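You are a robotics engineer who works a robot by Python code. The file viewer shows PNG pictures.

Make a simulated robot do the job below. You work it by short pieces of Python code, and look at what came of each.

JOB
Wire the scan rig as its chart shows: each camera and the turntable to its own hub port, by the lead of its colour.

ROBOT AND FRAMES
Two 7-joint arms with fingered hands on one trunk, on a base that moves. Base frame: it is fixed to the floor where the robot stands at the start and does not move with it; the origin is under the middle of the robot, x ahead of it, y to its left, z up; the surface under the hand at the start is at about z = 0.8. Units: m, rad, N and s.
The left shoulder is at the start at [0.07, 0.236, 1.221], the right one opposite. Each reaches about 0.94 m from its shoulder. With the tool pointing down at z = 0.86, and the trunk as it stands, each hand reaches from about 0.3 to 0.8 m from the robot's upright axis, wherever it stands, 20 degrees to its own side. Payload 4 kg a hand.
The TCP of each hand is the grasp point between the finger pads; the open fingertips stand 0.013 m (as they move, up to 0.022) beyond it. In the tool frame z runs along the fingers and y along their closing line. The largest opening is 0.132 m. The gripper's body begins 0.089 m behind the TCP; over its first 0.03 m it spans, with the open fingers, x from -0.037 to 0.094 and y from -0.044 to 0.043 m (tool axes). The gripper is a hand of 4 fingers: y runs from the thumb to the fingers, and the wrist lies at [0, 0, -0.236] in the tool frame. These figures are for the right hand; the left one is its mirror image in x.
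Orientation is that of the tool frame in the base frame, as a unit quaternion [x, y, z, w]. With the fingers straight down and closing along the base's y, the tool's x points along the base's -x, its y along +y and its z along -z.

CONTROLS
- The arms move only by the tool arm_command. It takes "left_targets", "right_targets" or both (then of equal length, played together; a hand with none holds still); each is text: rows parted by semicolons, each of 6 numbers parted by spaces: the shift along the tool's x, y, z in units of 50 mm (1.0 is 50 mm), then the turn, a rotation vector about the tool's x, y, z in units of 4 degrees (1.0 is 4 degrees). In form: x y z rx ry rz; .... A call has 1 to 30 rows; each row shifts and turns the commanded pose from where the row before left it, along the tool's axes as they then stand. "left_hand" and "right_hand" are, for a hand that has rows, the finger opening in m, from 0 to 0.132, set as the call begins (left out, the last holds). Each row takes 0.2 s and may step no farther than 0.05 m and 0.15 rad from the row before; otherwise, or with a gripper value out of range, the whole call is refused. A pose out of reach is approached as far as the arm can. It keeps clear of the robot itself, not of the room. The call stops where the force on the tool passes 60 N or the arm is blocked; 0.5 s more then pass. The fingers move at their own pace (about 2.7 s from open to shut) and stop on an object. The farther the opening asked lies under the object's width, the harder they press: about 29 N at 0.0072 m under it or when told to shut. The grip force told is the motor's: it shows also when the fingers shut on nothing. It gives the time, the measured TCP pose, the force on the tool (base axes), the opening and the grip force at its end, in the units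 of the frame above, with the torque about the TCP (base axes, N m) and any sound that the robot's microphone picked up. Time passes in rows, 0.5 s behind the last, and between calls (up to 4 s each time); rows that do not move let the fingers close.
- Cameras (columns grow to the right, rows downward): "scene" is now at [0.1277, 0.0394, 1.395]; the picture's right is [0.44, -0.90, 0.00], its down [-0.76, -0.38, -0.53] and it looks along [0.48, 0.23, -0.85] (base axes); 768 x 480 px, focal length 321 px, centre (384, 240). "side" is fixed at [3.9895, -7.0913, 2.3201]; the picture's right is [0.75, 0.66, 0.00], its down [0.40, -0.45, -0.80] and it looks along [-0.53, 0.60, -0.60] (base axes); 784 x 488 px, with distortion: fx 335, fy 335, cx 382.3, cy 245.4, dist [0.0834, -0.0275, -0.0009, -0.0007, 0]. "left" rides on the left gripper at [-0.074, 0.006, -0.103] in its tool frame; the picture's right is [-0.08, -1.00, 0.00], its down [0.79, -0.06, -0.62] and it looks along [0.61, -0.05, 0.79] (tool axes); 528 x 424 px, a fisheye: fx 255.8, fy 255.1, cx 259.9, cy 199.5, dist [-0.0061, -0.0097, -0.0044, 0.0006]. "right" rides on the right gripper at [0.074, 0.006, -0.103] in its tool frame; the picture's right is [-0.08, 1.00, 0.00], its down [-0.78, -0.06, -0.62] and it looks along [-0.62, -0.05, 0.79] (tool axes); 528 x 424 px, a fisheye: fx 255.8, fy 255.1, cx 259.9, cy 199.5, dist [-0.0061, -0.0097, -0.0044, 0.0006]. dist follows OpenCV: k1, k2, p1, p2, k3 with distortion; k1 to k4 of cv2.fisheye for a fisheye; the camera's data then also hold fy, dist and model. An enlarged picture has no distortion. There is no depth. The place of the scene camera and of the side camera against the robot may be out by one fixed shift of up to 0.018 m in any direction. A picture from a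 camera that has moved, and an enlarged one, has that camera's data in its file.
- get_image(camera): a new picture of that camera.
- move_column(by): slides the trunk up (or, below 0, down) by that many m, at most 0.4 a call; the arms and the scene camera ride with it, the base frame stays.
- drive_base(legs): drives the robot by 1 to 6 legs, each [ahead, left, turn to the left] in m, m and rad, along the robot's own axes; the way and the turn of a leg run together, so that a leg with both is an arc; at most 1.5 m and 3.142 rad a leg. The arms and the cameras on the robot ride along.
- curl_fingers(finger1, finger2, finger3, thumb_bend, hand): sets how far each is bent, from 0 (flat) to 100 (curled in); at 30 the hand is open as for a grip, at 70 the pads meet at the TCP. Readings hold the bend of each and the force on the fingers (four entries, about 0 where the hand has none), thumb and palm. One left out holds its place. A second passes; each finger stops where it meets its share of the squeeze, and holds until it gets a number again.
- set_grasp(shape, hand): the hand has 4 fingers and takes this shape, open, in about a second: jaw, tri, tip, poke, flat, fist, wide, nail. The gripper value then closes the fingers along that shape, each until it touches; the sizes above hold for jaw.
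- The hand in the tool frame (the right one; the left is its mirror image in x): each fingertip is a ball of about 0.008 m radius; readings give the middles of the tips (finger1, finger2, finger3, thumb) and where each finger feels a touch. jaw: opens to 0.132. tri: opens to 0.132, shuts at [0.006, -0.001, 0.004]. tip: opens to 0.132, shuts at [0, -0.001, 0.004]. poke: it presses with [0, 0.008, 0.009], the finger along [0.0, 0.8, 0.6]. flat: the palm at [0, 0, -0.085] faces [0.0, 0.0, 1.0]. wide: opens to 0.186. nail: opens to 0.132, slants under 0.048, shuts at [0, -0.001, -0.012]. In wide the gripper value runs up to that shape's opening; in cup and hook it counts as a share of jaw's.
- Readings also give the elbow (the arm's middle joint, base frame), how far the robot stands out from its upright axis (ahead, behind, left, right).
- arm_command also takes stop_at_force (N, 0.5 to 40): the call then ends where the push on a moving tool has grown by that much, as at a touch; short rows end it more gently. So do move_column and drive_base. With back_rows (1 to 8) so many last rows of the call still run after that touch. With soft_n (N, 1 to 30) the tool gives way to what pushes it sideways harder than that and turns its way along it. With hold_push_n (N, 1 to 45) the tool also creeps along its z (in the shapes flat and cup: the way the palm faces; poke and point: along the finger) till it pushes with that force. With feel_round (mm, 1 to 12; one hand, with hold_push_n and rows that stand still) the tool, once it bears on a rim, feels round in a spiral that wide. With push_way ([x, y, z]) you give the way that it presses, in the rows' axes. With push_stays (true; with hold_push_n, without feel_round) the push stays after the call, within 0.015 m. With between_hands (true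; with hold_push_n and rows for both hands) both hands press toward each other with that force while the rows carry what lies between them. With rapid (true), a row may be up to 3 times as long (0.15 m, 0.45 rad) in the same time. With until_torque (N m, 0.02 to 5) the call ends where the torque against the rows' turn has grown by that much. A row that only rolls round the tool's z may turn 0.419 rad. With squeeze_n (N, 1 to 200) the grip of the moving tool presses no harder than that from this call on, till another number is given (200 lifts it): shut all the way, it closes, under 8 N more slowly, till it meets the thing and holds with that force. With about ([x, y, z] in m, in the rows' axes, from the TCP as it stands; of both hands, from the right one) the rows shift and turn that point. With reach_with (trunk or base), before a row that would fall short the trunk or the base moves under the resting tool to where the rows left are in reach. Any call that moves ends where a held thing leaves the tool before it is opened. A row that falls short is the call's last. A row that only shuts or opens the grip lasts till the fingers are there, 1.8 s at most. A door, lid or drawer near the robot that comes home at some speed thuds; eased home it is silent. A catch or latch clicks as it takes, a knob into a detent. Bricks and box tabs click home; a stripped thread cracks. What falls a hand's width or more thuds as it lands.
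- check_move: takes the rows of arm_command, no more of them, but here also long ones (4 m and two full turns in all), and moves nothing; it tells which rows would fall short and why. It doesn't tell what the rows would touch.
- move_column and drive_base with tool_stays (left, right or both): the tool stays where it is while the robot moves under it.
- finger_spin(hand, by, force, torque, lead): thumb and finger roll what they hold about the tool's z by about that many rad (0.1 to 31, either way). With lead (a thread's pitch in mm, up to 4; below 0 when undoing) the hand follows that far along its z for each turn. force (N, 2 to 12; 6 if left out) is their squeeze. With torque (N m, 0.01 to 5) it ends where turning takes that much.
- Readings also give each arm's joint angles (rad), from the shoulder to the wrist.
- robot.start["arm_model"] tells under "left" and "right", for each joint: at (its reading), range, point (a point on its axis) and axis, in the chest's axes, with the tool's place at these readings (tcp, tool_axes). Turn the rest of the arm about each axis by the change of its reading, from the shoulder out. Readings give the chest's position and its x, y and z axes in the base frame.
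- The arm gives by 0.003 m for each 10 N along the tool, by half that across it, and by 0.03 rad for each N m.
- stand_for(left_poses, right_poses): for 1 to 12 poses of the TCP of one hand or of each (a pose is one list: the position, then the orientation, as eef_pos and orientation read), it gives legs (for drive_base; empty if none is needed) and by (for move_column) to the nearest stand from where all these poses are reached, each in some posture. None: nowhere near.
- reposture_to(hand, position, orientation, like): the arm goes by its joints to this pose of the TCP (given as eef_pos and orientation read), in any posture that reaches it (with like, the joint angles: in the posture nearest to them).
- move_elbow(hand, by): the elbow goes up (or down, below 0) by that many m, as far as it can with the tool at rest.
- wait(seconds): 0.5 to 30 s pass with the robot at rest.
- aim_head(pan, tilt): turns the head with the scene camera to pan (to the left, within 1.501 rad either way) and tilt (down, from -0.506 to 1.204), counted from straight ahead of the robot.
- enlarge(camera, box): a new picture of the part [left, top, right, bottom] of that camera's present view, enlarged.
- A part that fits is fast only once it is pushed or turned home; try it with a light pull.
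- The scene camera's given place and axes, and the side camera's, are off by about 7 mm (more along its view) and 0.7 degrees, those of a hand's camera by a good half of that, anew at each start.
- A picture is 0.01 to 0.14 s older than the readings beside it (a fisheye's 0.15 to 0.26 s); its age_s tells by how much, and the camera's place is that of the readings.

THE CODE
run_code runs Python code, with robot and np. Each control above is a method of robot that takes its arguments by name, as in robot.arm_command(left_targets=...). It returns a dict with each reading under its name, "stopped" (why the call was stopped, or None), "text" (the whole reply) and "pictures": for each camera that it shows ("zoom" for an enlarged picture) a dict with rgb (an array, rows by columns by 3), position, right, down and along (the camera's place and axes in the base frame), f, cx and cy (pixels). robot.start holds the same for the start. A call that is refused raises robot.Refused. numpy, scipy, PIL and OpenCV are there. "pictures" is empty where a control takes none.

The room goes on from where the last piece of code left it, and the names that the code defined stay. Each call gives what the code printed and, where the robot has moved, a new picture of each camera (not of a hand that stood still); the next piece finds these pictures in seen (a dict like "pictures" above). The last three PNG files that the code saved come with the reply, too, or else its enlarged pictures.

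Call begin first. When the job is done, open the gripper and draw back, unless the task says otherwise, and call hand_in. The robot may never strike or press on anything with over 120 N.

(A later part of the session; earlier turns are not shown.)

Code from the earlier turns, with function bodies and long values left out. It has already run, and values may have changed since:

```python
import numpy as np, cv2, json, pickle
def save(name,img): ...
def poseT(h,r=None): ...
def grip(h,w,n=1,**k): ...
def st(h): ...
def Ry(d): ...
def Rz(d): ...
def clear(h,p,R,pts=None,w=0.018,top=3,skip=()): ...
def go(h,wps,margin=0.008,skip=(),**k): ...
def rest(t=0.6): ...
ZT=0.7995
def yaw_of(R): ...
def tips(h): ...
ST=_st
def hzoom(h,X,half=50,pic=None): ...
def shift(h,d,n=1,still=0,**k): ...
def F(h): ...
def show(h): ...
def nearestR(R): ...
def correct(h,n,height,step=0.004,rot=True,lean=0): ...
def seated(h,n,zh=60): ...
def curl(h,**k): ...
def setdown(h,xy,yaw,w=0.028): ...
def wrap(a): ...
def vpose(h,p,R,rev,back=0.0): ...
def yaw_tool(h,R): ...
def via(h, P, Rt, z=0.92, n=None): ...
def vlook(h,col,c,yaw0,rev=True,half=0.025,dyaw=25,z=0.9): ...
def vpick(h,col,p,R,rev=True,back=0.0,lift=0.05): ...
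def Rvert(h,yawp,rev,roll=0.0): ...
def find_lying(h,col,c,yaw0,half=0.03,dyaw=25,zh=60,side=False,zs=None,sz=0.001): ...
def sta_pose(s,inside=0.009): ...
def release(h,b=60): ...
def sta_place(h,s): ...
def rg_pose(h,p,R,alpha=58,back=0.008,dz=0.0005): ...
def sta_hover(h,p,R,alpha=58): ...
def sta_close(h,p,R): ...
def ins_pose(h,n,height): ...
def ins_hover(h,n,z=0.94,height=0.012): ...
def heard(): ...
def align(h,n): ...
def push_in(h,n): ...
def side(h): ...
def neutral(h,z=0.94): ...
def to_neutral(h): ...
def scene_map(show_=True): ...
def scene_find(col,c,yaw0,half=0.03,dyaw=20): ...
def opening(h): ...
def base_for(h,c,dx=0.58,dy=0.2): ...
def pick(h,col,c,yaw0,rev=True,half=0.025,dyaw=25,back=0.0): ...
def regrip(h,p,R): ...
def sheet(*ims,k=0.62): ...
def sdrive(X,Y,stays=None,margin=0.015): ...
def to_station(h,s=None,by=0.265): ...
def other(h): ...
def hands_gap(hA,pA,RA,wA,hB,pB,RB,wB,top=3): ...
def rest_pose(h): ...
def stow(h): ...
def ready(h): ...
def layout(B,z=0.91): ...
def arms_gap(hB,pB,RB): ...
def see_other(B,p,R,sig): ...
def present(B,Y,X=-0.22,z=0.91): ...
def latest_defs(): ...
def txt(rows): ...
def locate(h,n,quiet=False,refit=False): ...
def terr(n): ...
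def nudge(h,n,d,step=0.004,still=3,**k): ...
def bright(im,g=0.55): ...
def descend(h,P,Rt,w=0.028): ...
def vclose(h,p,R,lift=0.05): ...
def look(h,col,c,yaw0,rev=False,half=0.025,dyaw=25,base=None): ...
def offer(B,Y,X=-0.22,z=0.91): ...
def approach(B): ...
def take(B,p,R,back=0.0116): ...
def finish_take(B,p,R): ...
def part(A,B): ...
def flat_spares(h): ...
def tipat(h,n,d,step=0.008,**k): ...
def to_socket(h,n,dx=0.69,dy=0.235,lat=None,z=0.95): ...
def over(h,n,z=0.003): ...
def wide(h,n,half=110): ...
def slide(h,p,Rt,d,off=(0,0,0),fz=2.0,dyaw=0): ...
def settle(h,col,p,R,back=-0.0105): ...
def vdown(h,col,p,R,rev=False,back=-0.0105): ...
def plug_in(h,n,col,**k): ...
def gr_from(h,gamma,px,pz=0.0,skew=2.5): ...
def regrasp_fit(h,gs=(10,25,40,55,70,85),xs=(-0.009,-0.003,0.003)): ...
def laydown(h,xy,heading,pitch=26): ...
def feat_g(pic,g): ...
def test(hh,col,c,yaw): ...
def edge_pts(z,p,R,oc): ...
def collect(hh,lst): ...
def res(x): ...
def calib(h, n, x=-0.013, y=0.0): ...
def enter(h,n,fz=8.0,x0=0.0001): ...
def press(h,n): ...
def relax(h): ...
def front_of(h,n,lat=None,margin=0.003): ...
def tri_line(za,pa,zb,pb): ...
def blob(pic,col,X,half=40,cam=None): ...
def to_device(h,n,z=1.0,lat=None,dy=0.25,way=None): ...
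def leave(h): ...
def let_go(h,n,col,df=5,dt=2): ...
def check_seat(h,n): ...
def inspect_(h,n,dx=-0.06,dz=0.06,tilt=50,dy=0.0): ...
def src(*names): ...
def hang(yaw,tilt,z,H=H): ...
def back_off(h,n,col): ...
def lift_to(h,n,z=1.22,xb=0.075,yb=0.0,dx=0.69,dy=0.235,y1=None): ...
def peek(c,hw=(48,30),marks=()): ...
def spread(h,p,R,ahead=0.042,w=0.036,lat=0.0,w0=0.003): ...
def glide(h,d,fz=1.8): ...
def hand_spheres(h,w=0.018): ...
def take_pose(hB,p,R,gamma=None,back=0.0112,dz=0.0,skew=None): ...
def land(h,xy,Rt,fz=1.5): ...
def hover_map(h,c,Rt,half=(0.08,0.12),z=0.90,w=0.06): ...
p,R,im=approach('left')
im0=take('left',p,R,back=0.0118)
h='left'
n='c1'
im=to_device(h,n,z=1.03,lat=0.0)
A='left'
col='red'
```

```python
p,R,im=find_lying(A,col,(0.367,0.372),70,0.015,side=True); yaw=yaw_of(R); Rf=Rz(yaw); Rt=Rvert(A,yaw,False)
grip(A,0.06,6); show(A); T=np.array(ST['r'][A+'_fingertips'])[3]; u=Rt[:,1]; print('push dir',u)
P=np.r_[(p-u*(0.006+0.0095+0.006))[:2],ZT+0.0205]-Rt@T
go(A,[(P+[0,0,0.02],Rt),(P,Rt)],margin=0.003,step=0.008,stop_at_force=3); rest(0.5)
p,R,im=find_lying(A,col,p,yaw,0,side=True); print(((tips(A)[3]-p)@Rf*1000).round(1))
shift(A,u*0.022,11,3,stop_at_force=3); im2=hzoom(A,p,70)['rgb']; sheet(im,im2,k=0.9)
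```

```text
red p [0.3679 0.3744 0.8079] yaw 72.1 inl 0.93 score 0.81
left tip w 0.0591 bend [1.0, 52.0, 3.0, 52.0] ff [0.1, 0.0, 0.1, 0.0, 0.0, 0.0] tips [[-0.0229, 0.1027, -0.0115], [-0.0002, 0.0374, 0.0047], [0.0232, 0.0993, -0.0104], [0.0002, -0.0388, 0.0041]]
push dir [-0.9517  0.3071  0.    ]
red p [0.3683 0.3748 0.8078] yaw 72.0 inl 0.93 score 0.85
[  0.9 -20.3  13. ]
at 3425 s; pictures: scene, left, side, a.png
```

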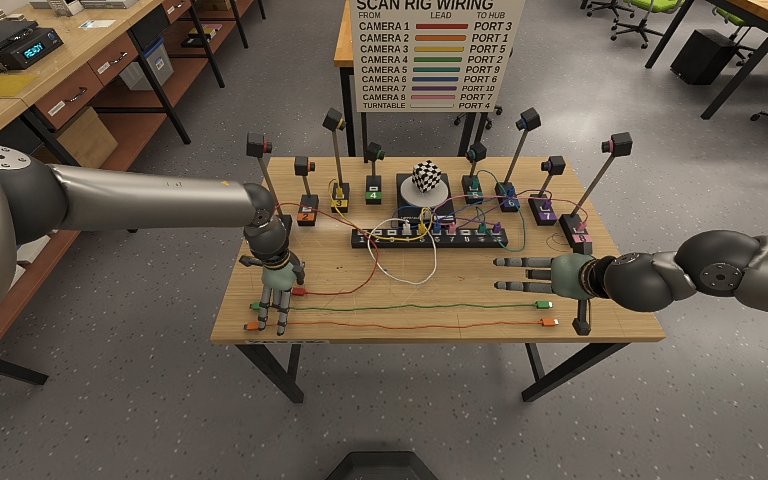

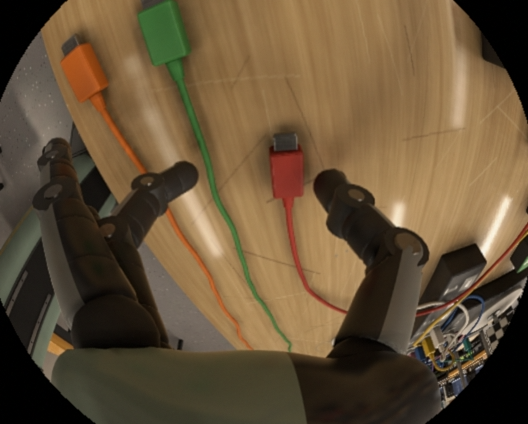

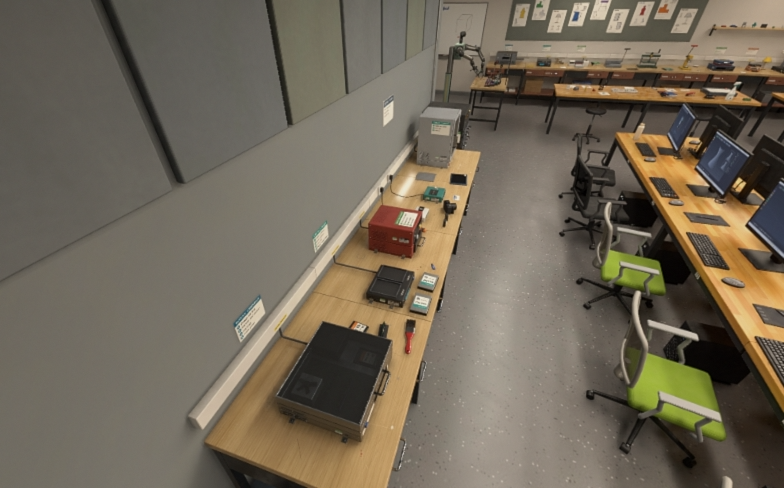

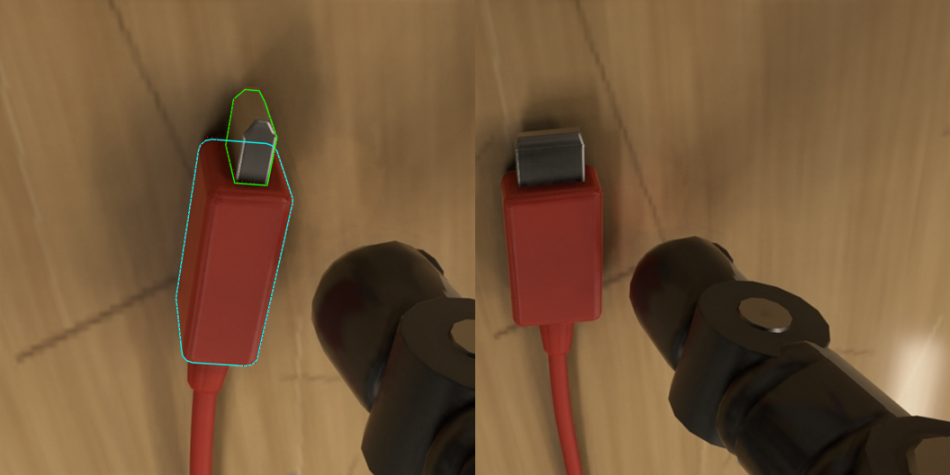

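```python
shift(A,[0,0,0.025],3,1)
p,R,im=vlook(A,col,(0.346,0.38),80,False,0.02,25,z=0.86); assert ST['score']>0.55
p,R,im1=vdown(A,col,p,R,back=-0.0108); im2=vclose(A,p,R); sheet(im,im1,im2,k=0.7)
```

```text
red p [0.3452 0.3799 0.806 ] yaw 82.8 inl 0.90 score 0.86
red p [0.3457 0.3794 0.8058] yaw 82.7 inl 0.96 score 0.86
red p [0.3446 0.3799 0.8057] yaw 82.6 inl 0.89 score 0.81
red p [0.3449 0.3799 0.8051] yaw 82.5 inl 0.84 score 0.81
down: heights [ 9.8 12. ] ff [0.0, 4.5, 0.0, 0.0, 2.3, 0.0] F [-0.7  1.6  7.1] tips in plug [[10.6, 22.4, 4.2], [10.6, -23.0, 6.5]]
inhand: pinch in plug [9.7 0.5 3.3] gamma 89.2 change [-0.5 -2.8  0.3] [-1.2  0.2 -1.4] inl 0.94 score 0.81
inhand: pinch in plug [10.   0.2  4. ] gamma 89.0 change [-0.4  0.2 -0.7] [-0.7  0.1  0.1] inl 0.91 score 0.88
ff [0.0, 14.6, 0.0, 0.0, 14.7, 0.0] open 0.0122 F [-0.6  0.3  0.2]
at 3443 s; pictures: scene, left, side, a.png
```

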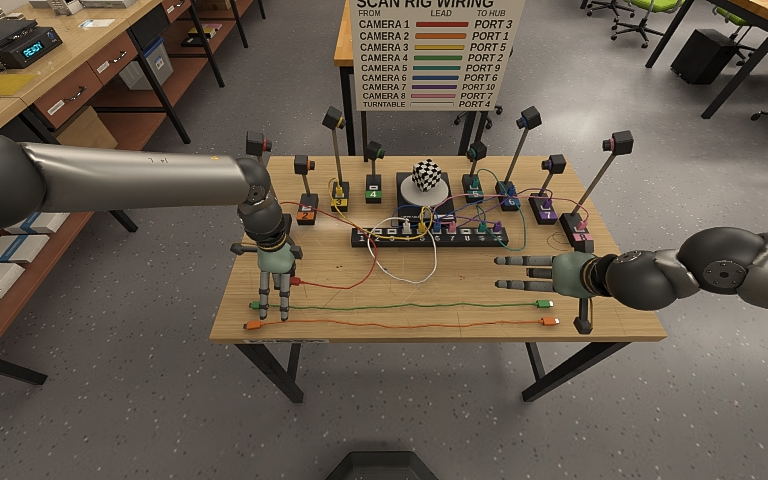

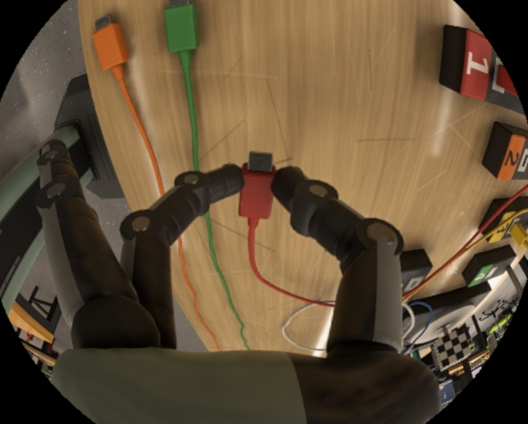

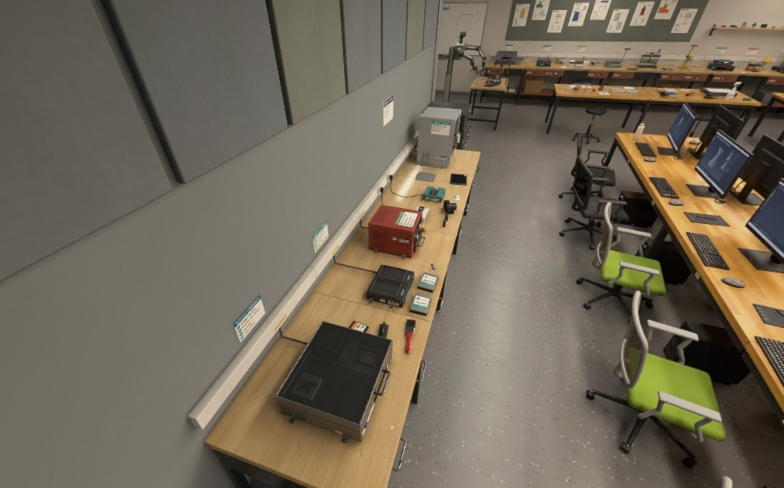

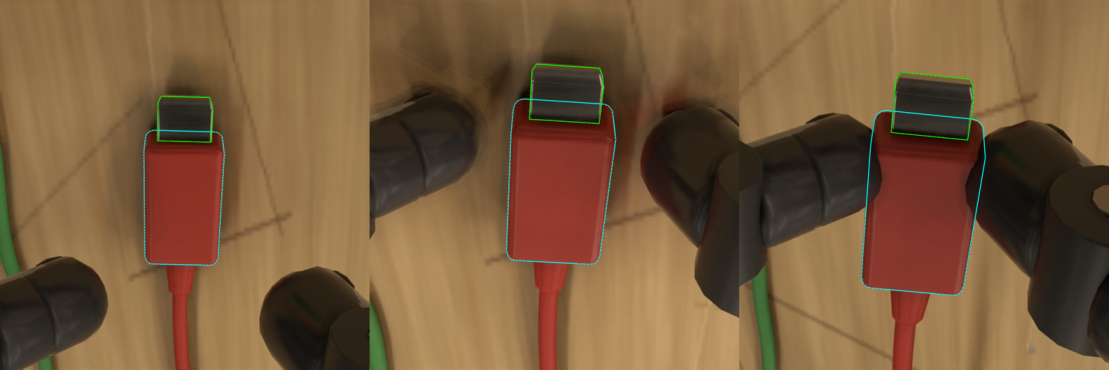

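```python
pa,Ra=poseT(A); go(A,[(np.r_[pa[0],pa[1]-0.05,0.93],Ra)],stop_at_force=2)
im0=offer('right',0.22,z=0.93); p,R,im=approach('right'); sheet(im0,im,k=0.9)
```

```text
inhand: pinch in plug [10.1  0.2  4.1] gamma 89.2 change [-0.  -0.  -0.1] [-0.3 -0.2  0.2] inl 0.91 score 0.87
[(('finger', 'thumb'), 0.0037), (('thumb', 'finger'), 0.006), (('palm', 'cam'), 0.0149), (('thumb', 'thumb'), 0.0225)]
seen: off [ 4.1 -1.3  0.1] [-0.2 -1.6  0.1] score 0.97
at 3459 s; pictures: scene, right, left, side, a.png
```

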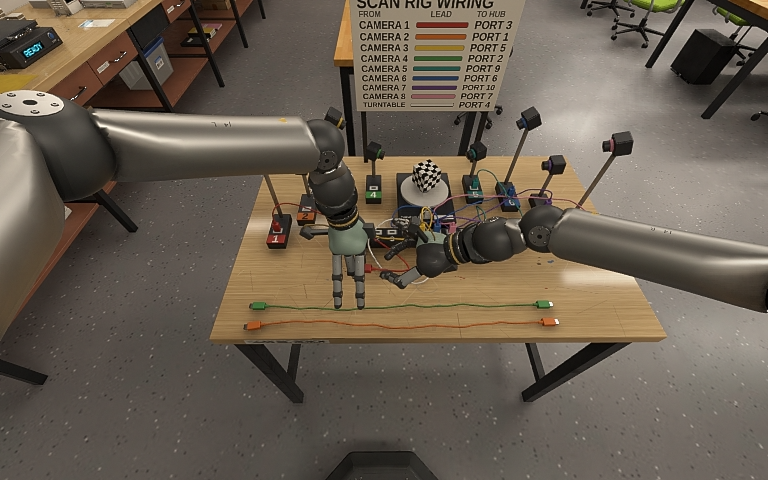

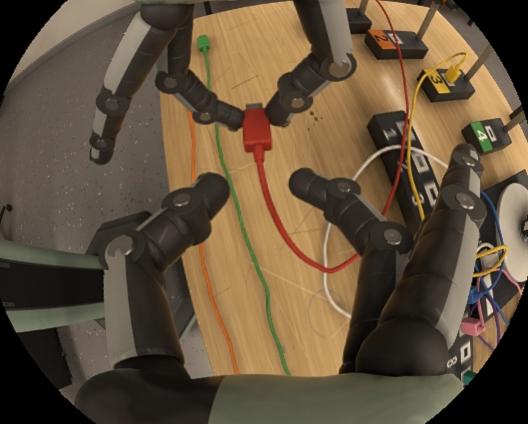

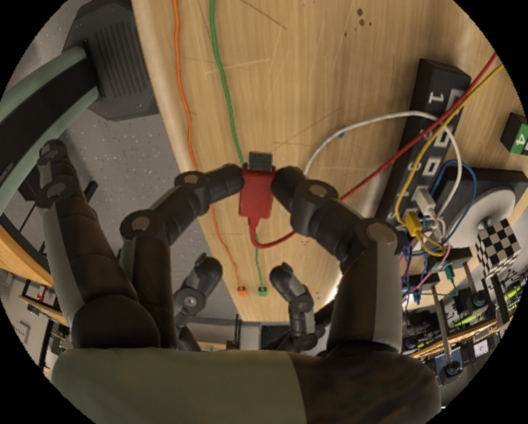

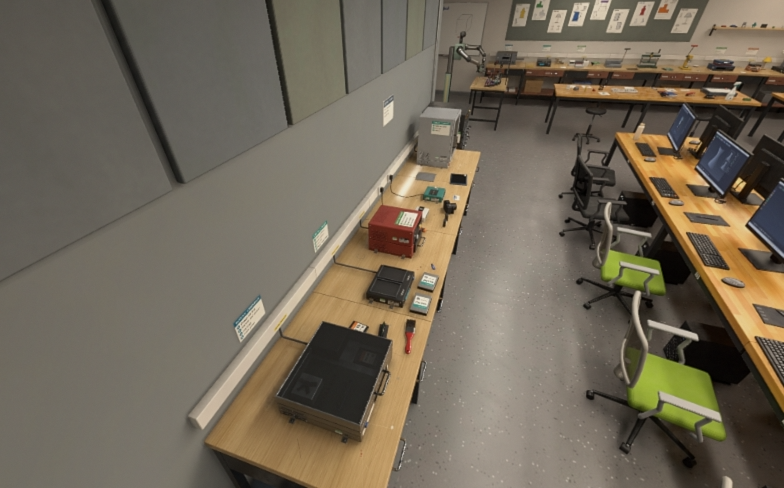

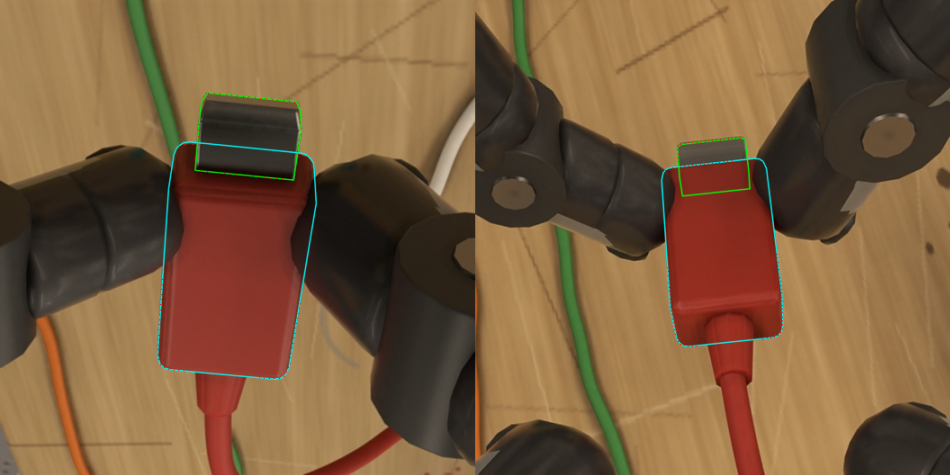

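```python
im0=take('right',p,R,back=0.0120); h='right'; n='p3'
P,Rt=lift_to(h,n,z=1.2,xb=0.06,yb=0.01); st(h); save('a',im0); save('b',peek([0.56,0.26,0.9],(128,80)))
```

```text
seen: off [-1.7 -0.9 -0.5] [-0.1 -0.3  0. ] score 0.99
seen: off [0.  0.2 0.4] [ 0.1 -0.   0.1] score 0.98
seen: off [1.  0.2 1.1] [-0.1 -0.   0. ] score 0.97
seen: off [-1.4 -0.4 -1.4] [-0.   0.1  0. ] score 0.98
seen: off [1.7 0.5 1.5] [-0.  -0.1 -0. ] score 0.97
tips in plug [[-10.7, -22.8, 0.5], [-11.1, 22.5, 0.2]]
B [0.1, 4.5, 0.1, 0.0, 4.7, 0.1] A [0.1, 14.7, 0.0, 0.1, 14.9, 0.0] [-0.1 -0.   0. ]
seen: off [ 0.1  0.1 -0.3] [ 0.3 -0.1  0.1] score 0.95
B [0.0, 12.3, 0.1, 0.0, 12.7, 0.0] tips in plug [[-10.3, -11.8, 0.4], [-11.5, 17.0, 0.7]]
inhand: pinch in plug [-9.6  0.  -0.4] gamma 27.7 change [-0.6 -0.5  0.6] [ 0.5 -0.5  1.2] inl 1.00 score 0.98
ff [0.0, 23.6, 0.0, 0.1, 23.5, 0.0]
right p [0.5806 0.1481 1.2011] z [ 0.4636  0.0601 -0.884 ] y [-0.0133  0.9981  0.0609] w 0.1076 gf 23.1 F [-0.1 -0.3 -0.3] q [2.004, 0.559, -1.977, 1.337, -1.096, 0.096, 0.824] elb [ 0.19 -0.02  1.48]
at 3511 s; pictures: scene, right, left, side, a.png, b.png
```

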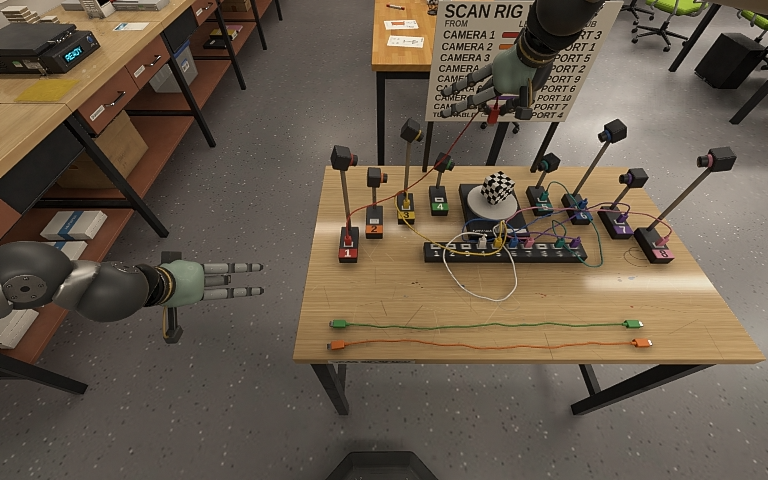

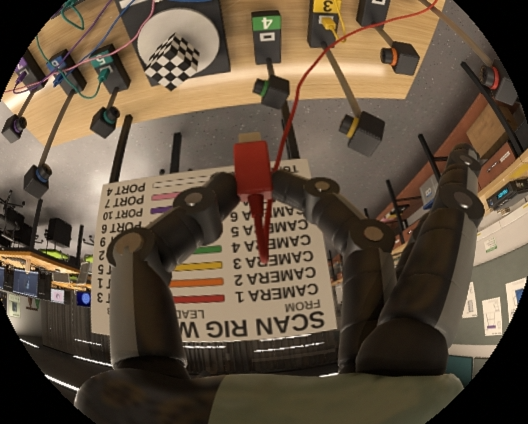

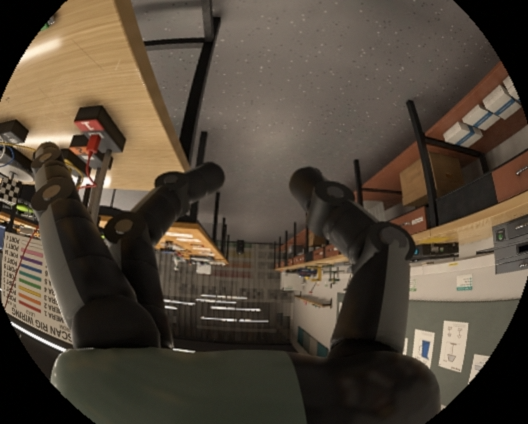

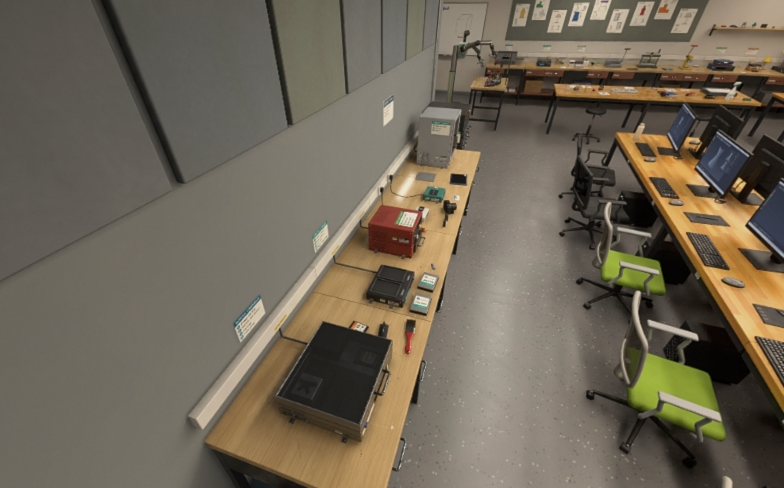

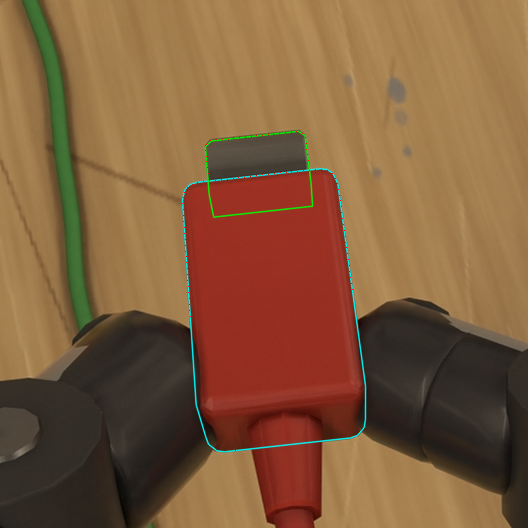

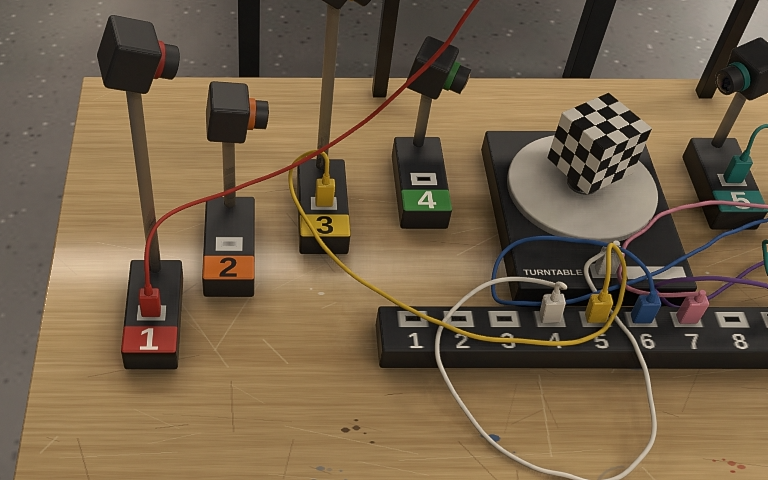

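```python
go(h,[(np.r_[P[0]+0.05,P[1]+0.01,1.06],Rt),(np.r_[P[0]+0.04,P[1]+0.015,0.975],Rt),(np.r_[P[0]-0.035,P[1]+0.02,0.95],Rt)],step=0.012,stop_at_force=2.0)
go(h,[(P+[-0.035,0.015,0.035],Rt)],step=0.01,margin=0.003,stop_at_force=2.0); tipat(h,n,[-0.033,0.008,0.012],stop_at_force=3); rest(0.5)
print(clear(h,P-[0,0,0.009],Rt,w=opening(h),top=3)); im=locate(h,n); sheet(im,wide(h,n),k=0.9); save('b',peek([0.56,0.24,0.85],(96,60)))
```

```text
[(0.0005, 'boot_p4', 'thumb'), (0.0026, 'plug_p4', 'thumb'), (0.0144, 'hub', 'thumb')]
tip err [-32.9   6.5  13.8] turn [ 0.1 -0.1  0.3] plug inl 0.93 sock inl 0.93 F [ 0.  -0.  -0.4]
at 3528 s; pictures: scene, right, side, a.png, b.png
```

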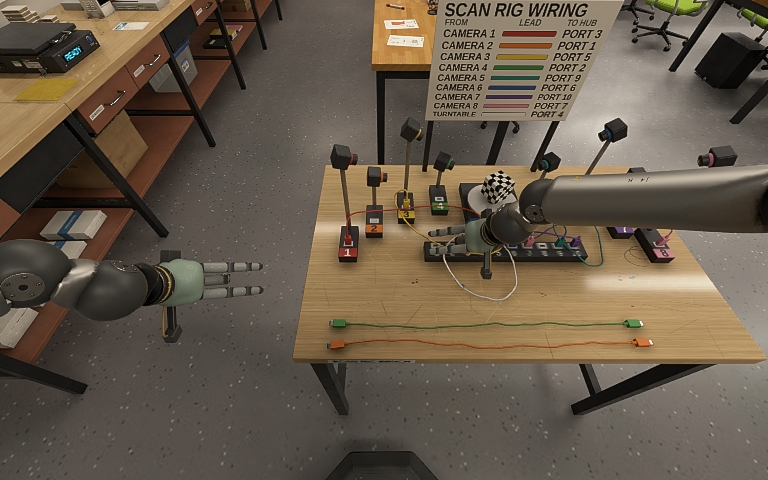

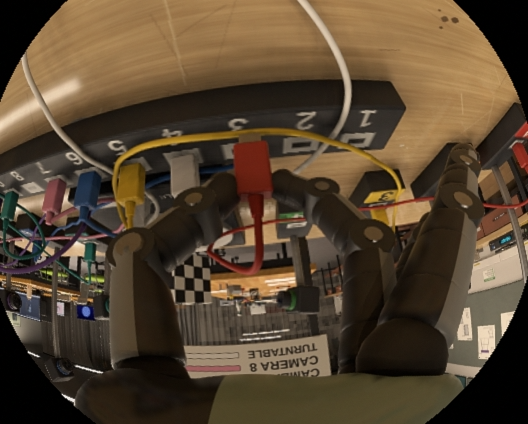

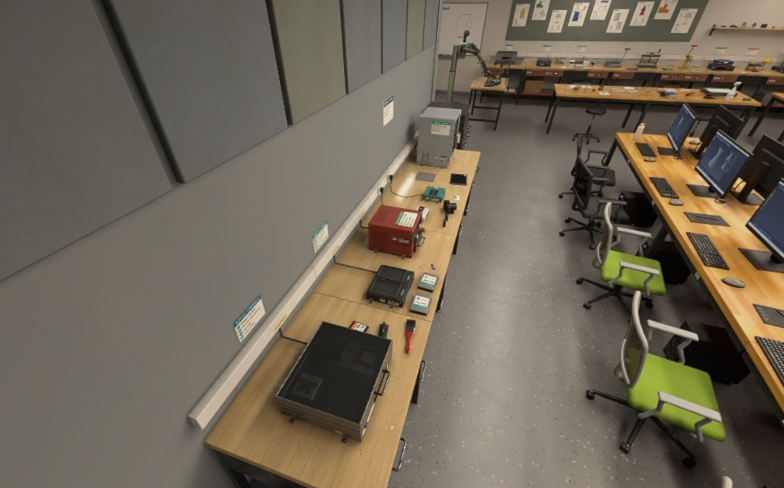

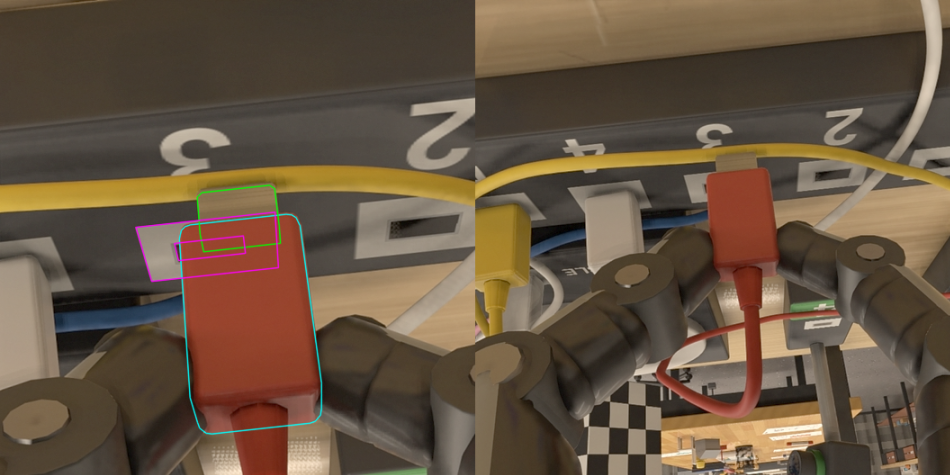

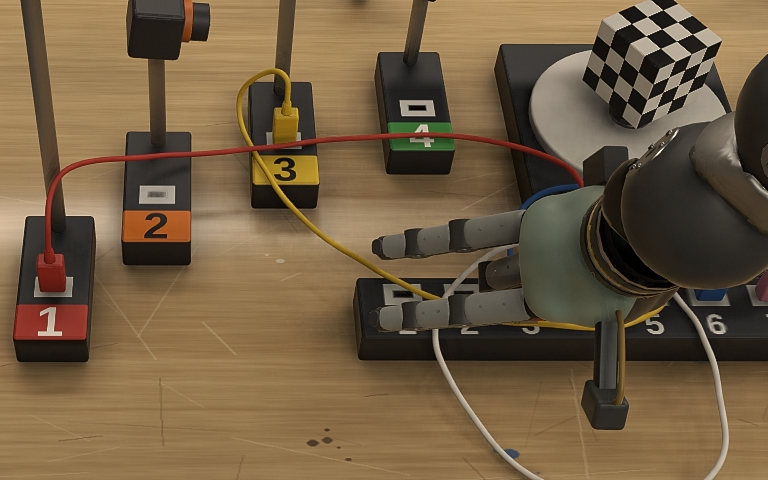

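```python
r=nudge(h,n,[-0.009,0.012,0.012],stop_at_force=3); print(r['stopped'],F(h).round(1)); rest(0.5); locate(h,n)
calib(h,n,x=-0.009,y=0.012)
nudge(h,n,[0,0.004,0.005],stop_at_force=3); nudge(h,n,[0,0,0.004],stop_at_force=3); rest(0.5); locate(h,n)
nudge(h,n,[0,0,0.003],stop_at_force=3); rest(0.5); im=locate(h,n); show(h); sheet(im,wide(h,n),k=0.9)
```

```text
None [ 0.3  0.1 -0.3]
tip err [-8.8 12.1 11.8] turn [ 0.2 -0.1  0.3] plug inl 0.97 sock inl 0.95 F [-0.   0.2 -0.2]
touch [0.4, 0.1, 0.4, 0.3, 0.1, 2.0] tip [-8.8 12.  -0.2] -> along ray 0.2 mm
tip err [-8.1 12.1  3.1] turn [ 0.1 -0.2  0.2] plug inl 0.93 sock inl 0.95 F [0.  0.4 0.2]
tip err [-1.2  0.   4.2] turn [ 0.1 -0.1  0.2] plug inl 0.99 sock inl 1.00 F [-0.3 -0.1  0.5]
tip err [-0.3 -0.2  3.5] turn [-0.  -0.1  0. ] plug inl 0.99 sock inl 1.00 F [-0.4 -0.1  0.3]
right fingers w 0.1076 bend [1.0, 68.0, 3.0, 64.0] ff [0.1, 23.2, 0.1, 0.1, 23.3, 0.0] tips [[0.0229, 0.1022, -0.0124], [0.0003, 0.0107, 0.0053], [-0.0228, 0.0986, -0.0093], [-0.0007, -0.0165, 0.003]]
at 3546 s; pictures: scene, right, side, a.png
```

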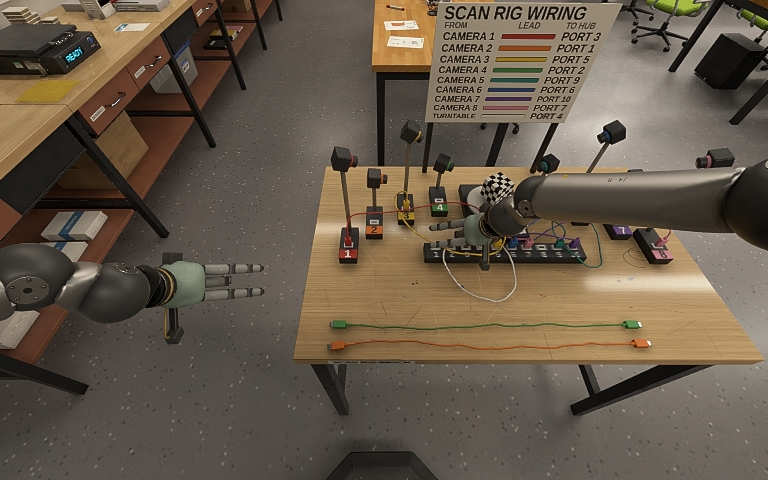

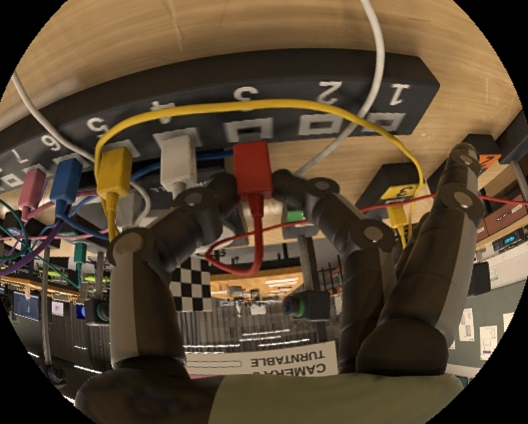

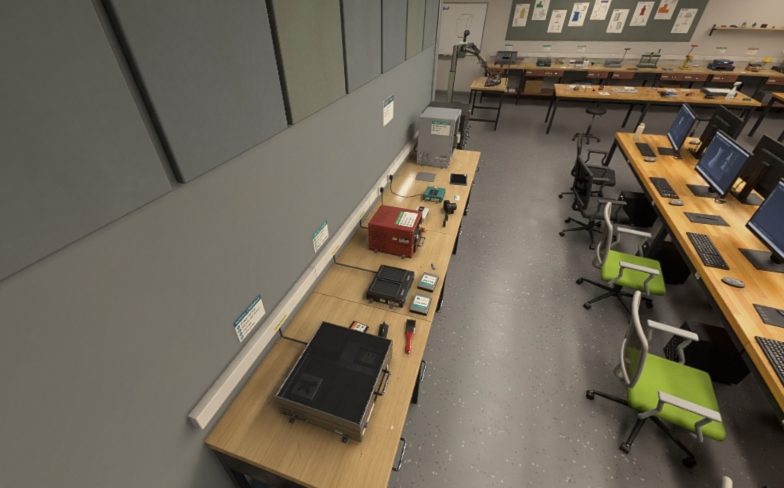

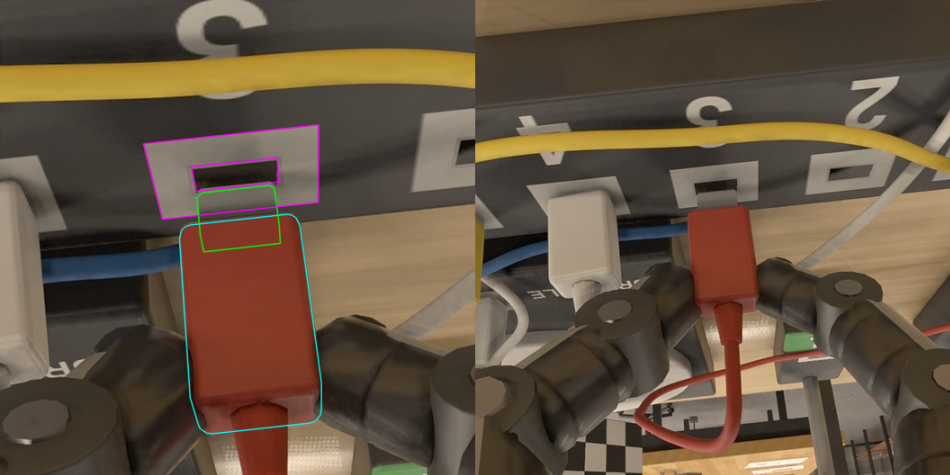

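```python
plug_in(h,n,'red',dt=1.5)
```

```text
tip err [0.7 0.4 0.8] turn [ 0.1 -0.   0.2] plug inl 0.97 sock inl 1.00 F [-0.4  0.3  0.8]
[0.1, 1.4, 2.4, 3.2, 3.4, 4.6, 6.2, 6.7, 8.1]
tip err [ 0.3 -0.2 -4.2] turn [-0.2 -0.1  0.1] plug inl 0.99 sock inl 1.00 F [ 0.3 -0.5  8.4]
[9.1, 10.4, 8.4, 'slip?'] F [-0.2 -0.2  8.4]
tip err [ 0.2  0.  -7.2] turn [0.1 0.  0.2] plug inl 1.00 sock inl 0.98 F [0.1 0.  7.9]
Traceback (most recent call last):
  File "code275", line 1, in <module>
    plug_in(h,n,'red',dt=1.5)
    ~~~~~~~^^^^^^^^^^^^^^^^^^
Bad: not home
at 3558 s; pictures: scene, right, side, a.png
```

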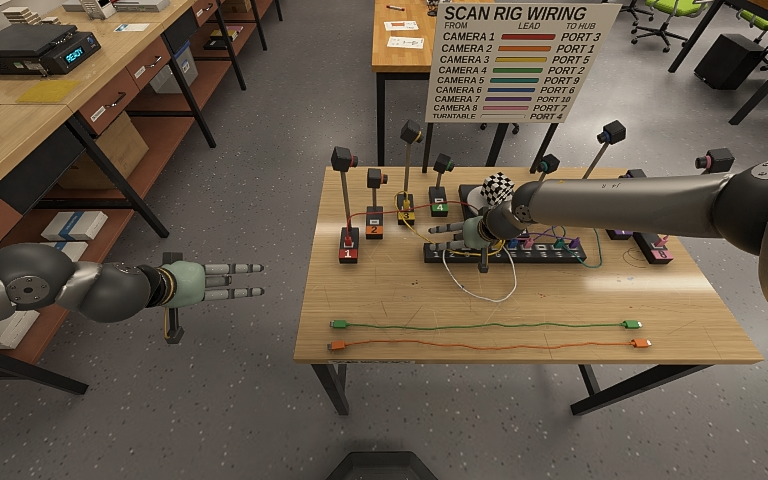

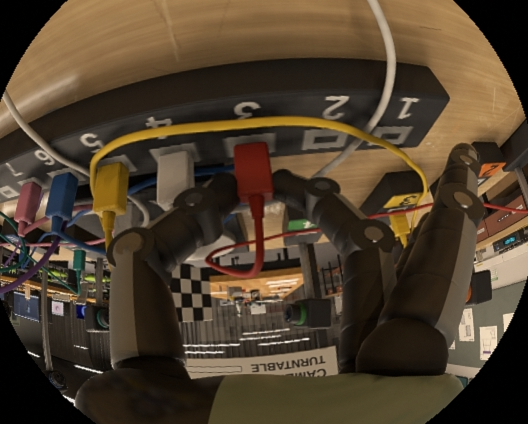

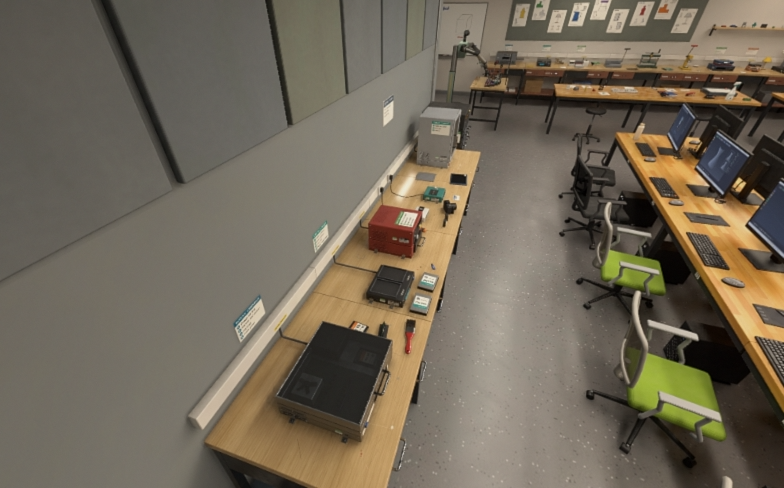

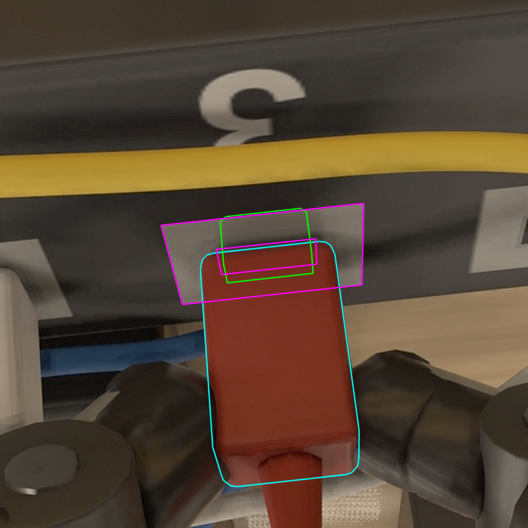

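```python
im1=press(h,n); im2=let_go(h,n,'red',dt=1.5); sheet(im1,bright(im2,0.7),k=0.9)
```

```text
> heard: snap
[7.8, 'snap', 9.1, 11.0, 13.1, 13.6, 15.4] F [-1.5 -0.  15.4]
tip err [ 0.2  0.1 -8.9] turn [-0.1  0.7  0. ] plug inl 0.99 sock inl 1.00 F [-1.  -0.6 15.6]
relaxed [1.9 1.8 1.9]
released ff [0.0, 0.0, 0.0, 0.1, 4.3, 0.0] open 0.0238 F [-0.8  2.7  2.6]
released ff [0.1, 0.0, 0.0, 0.0, 1.8, 0.0] open 0.0247 F [-0.6  1.8  0.9]
released ff [0.0, 0.0, 0.0, 0.1, 0.5, 0.0] open 0.0249 F [-0.1 -0.2 -0. ]
[-0.  -0.1 -0.5] [-0.  -0.1  0. ]
seated p3 gap mm 0.15 inl 1.00 1.00
at 3577 s; pictures: scene, right, side, a.png
```

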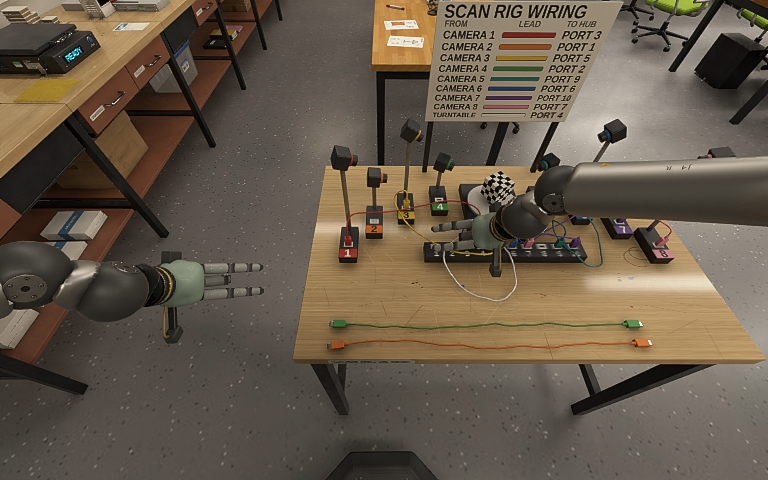

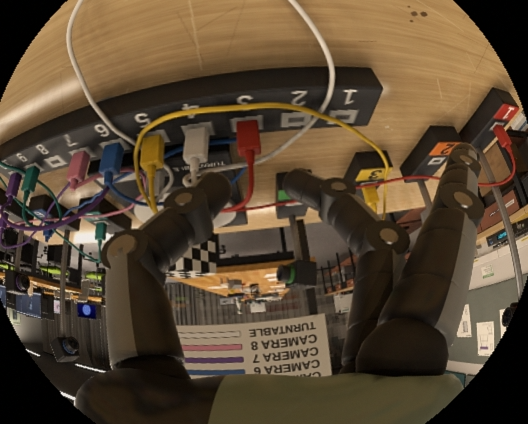

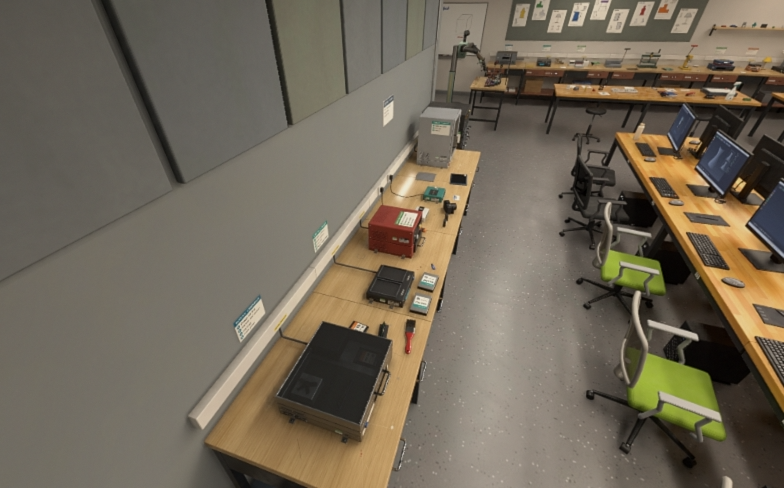

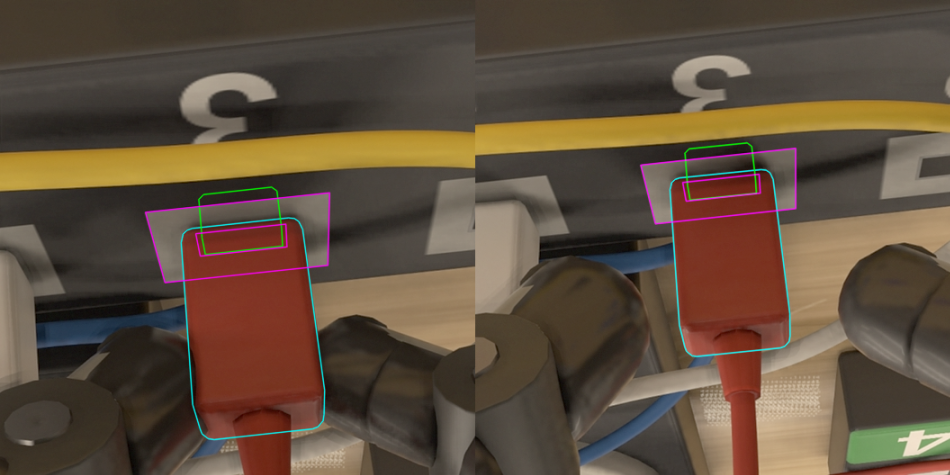

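```python
r=shift(h,[-0.06,0,0.04],6,1,stop_at_force=2); leave(h); A='right'; col='green'
p,R,im=look(A,col,(0.3065,-0.2315),-88,half=0.025)
p,R,im1=vdown(A,col,p,R,back=-0.0108); im2=vclose(A,p,R); sheet(im,im1,im2,k=0.7)
```

```text
green p [ 0.3024 -0.2331  0.8055] yaw -90.0 inl 0.91 score 0.89
green p [ 0.3026 -0.2343  0.8057] yaw -90.1 inl 0.88 score 0.81
green p [ 0.3037 -0.2347  0.807 ] yaw -90.0 inl 0.95 score 0.87
green p [ 0.3041 -0.2348  0.8054] yaw -90.0 inl 0.96 score 0.90
down: heights [10.  11.6] ff [0.0, 2.7, 0.0, 0.0, 3.4, 0.0] F [-0.9 -1.1  5.9] tips in plug [[10.3, -21.7, 4.0], [9.8, 23.8, 5.9]]
inhand: pinch in plug [10.  -0.1  3.2] gamma 89.5 change [-0.9  0.6  0.9] [ 1.7 -0.1  1. ] inl 0.96 score 0.90
inhand: pinch in plug [11.  -0.1  4.8] gamma 89.2 change [-1.1 -0.  -1.6] [-0.2  0.3  0. ] inl 0.94 score 0.83
ff [0.0, 14.5, 0.0, 0.0, 14.6, 0.0] open 0.0138 F [ 0.   0.  -0.1]
at 3614 s; pictures: scene, right, left, side, a.png
```

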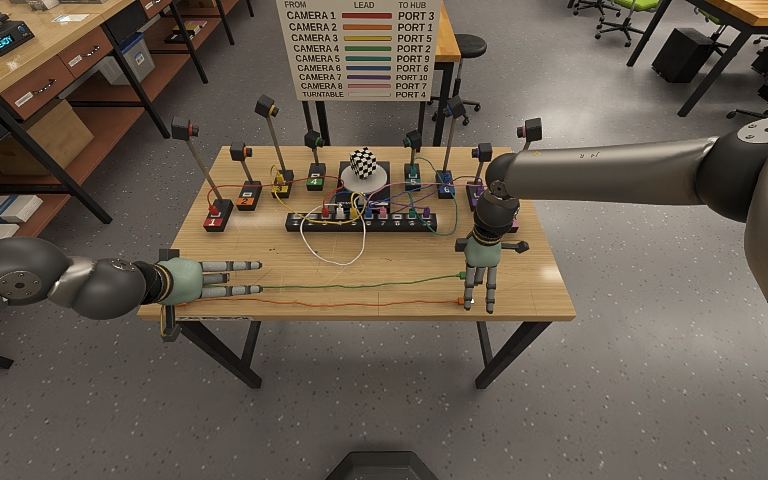

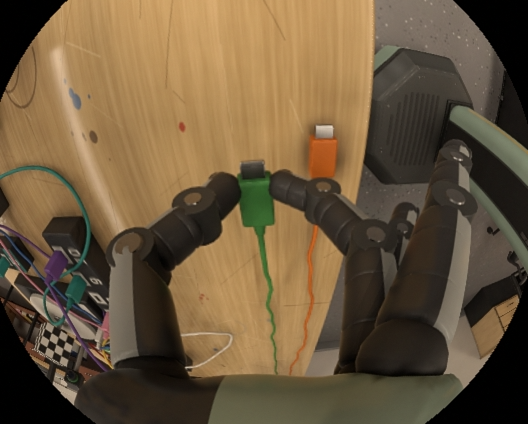

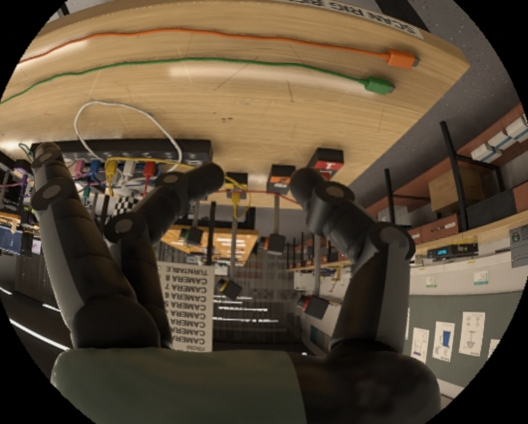

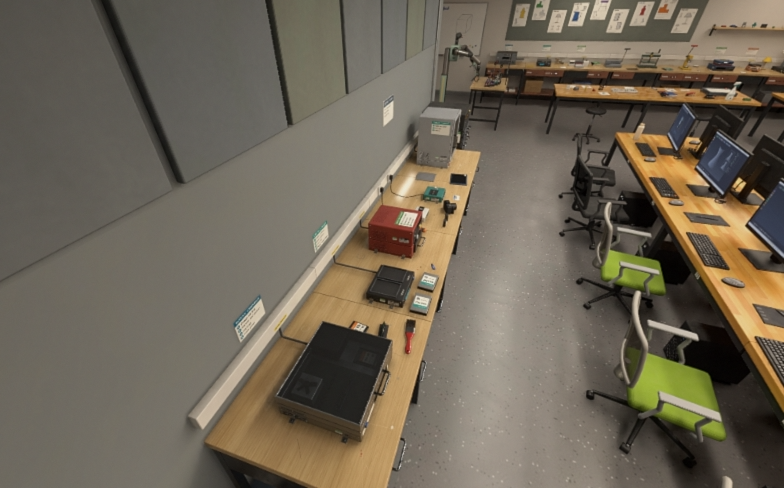

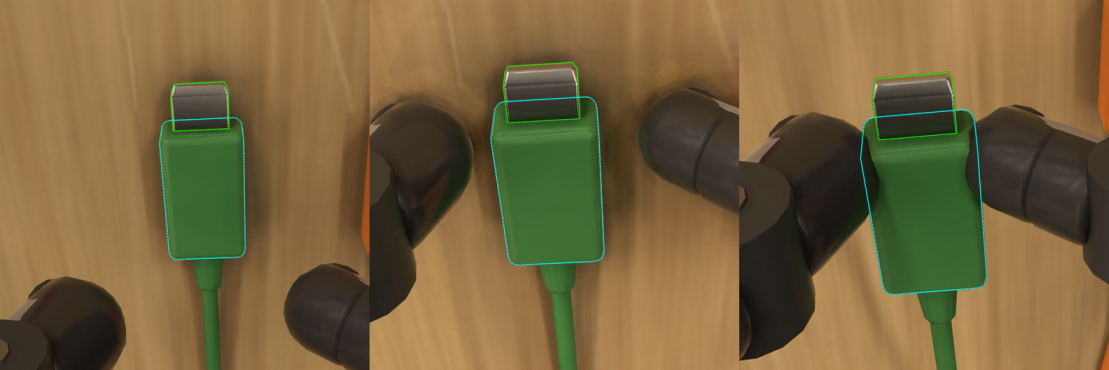

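```python
pa,Ra=poseT(A); go(A,[(np.r_[pa[0],pa[1]+0.05,0.92],Ra)],stop_at_force=2)
im0=offer('left',-0.08,z=0.92); p,R,im=approach('left'); sheet(im0,im,k=0.9)
```

```text
inhand: pinch in plug [11.  -0.1  4.6] gamma 89.4 change [0.1 0.  0.2] [ 0.1 -0.2 -0.1] inl 0.82 score 0.78
[(('finger', 'thumb'), 0.0047), (('thumb', 'finger'), 0.0066), (('palm', 'cam'), 0.0163), (('thumb', 'thumb'), 0.0237)]
seen: off [-0.4  0.4  0.3] [ 0.3 -1.2 -0.1] score 0.98
at 3632 s; pictures: scene, right, left, side, a.png
```

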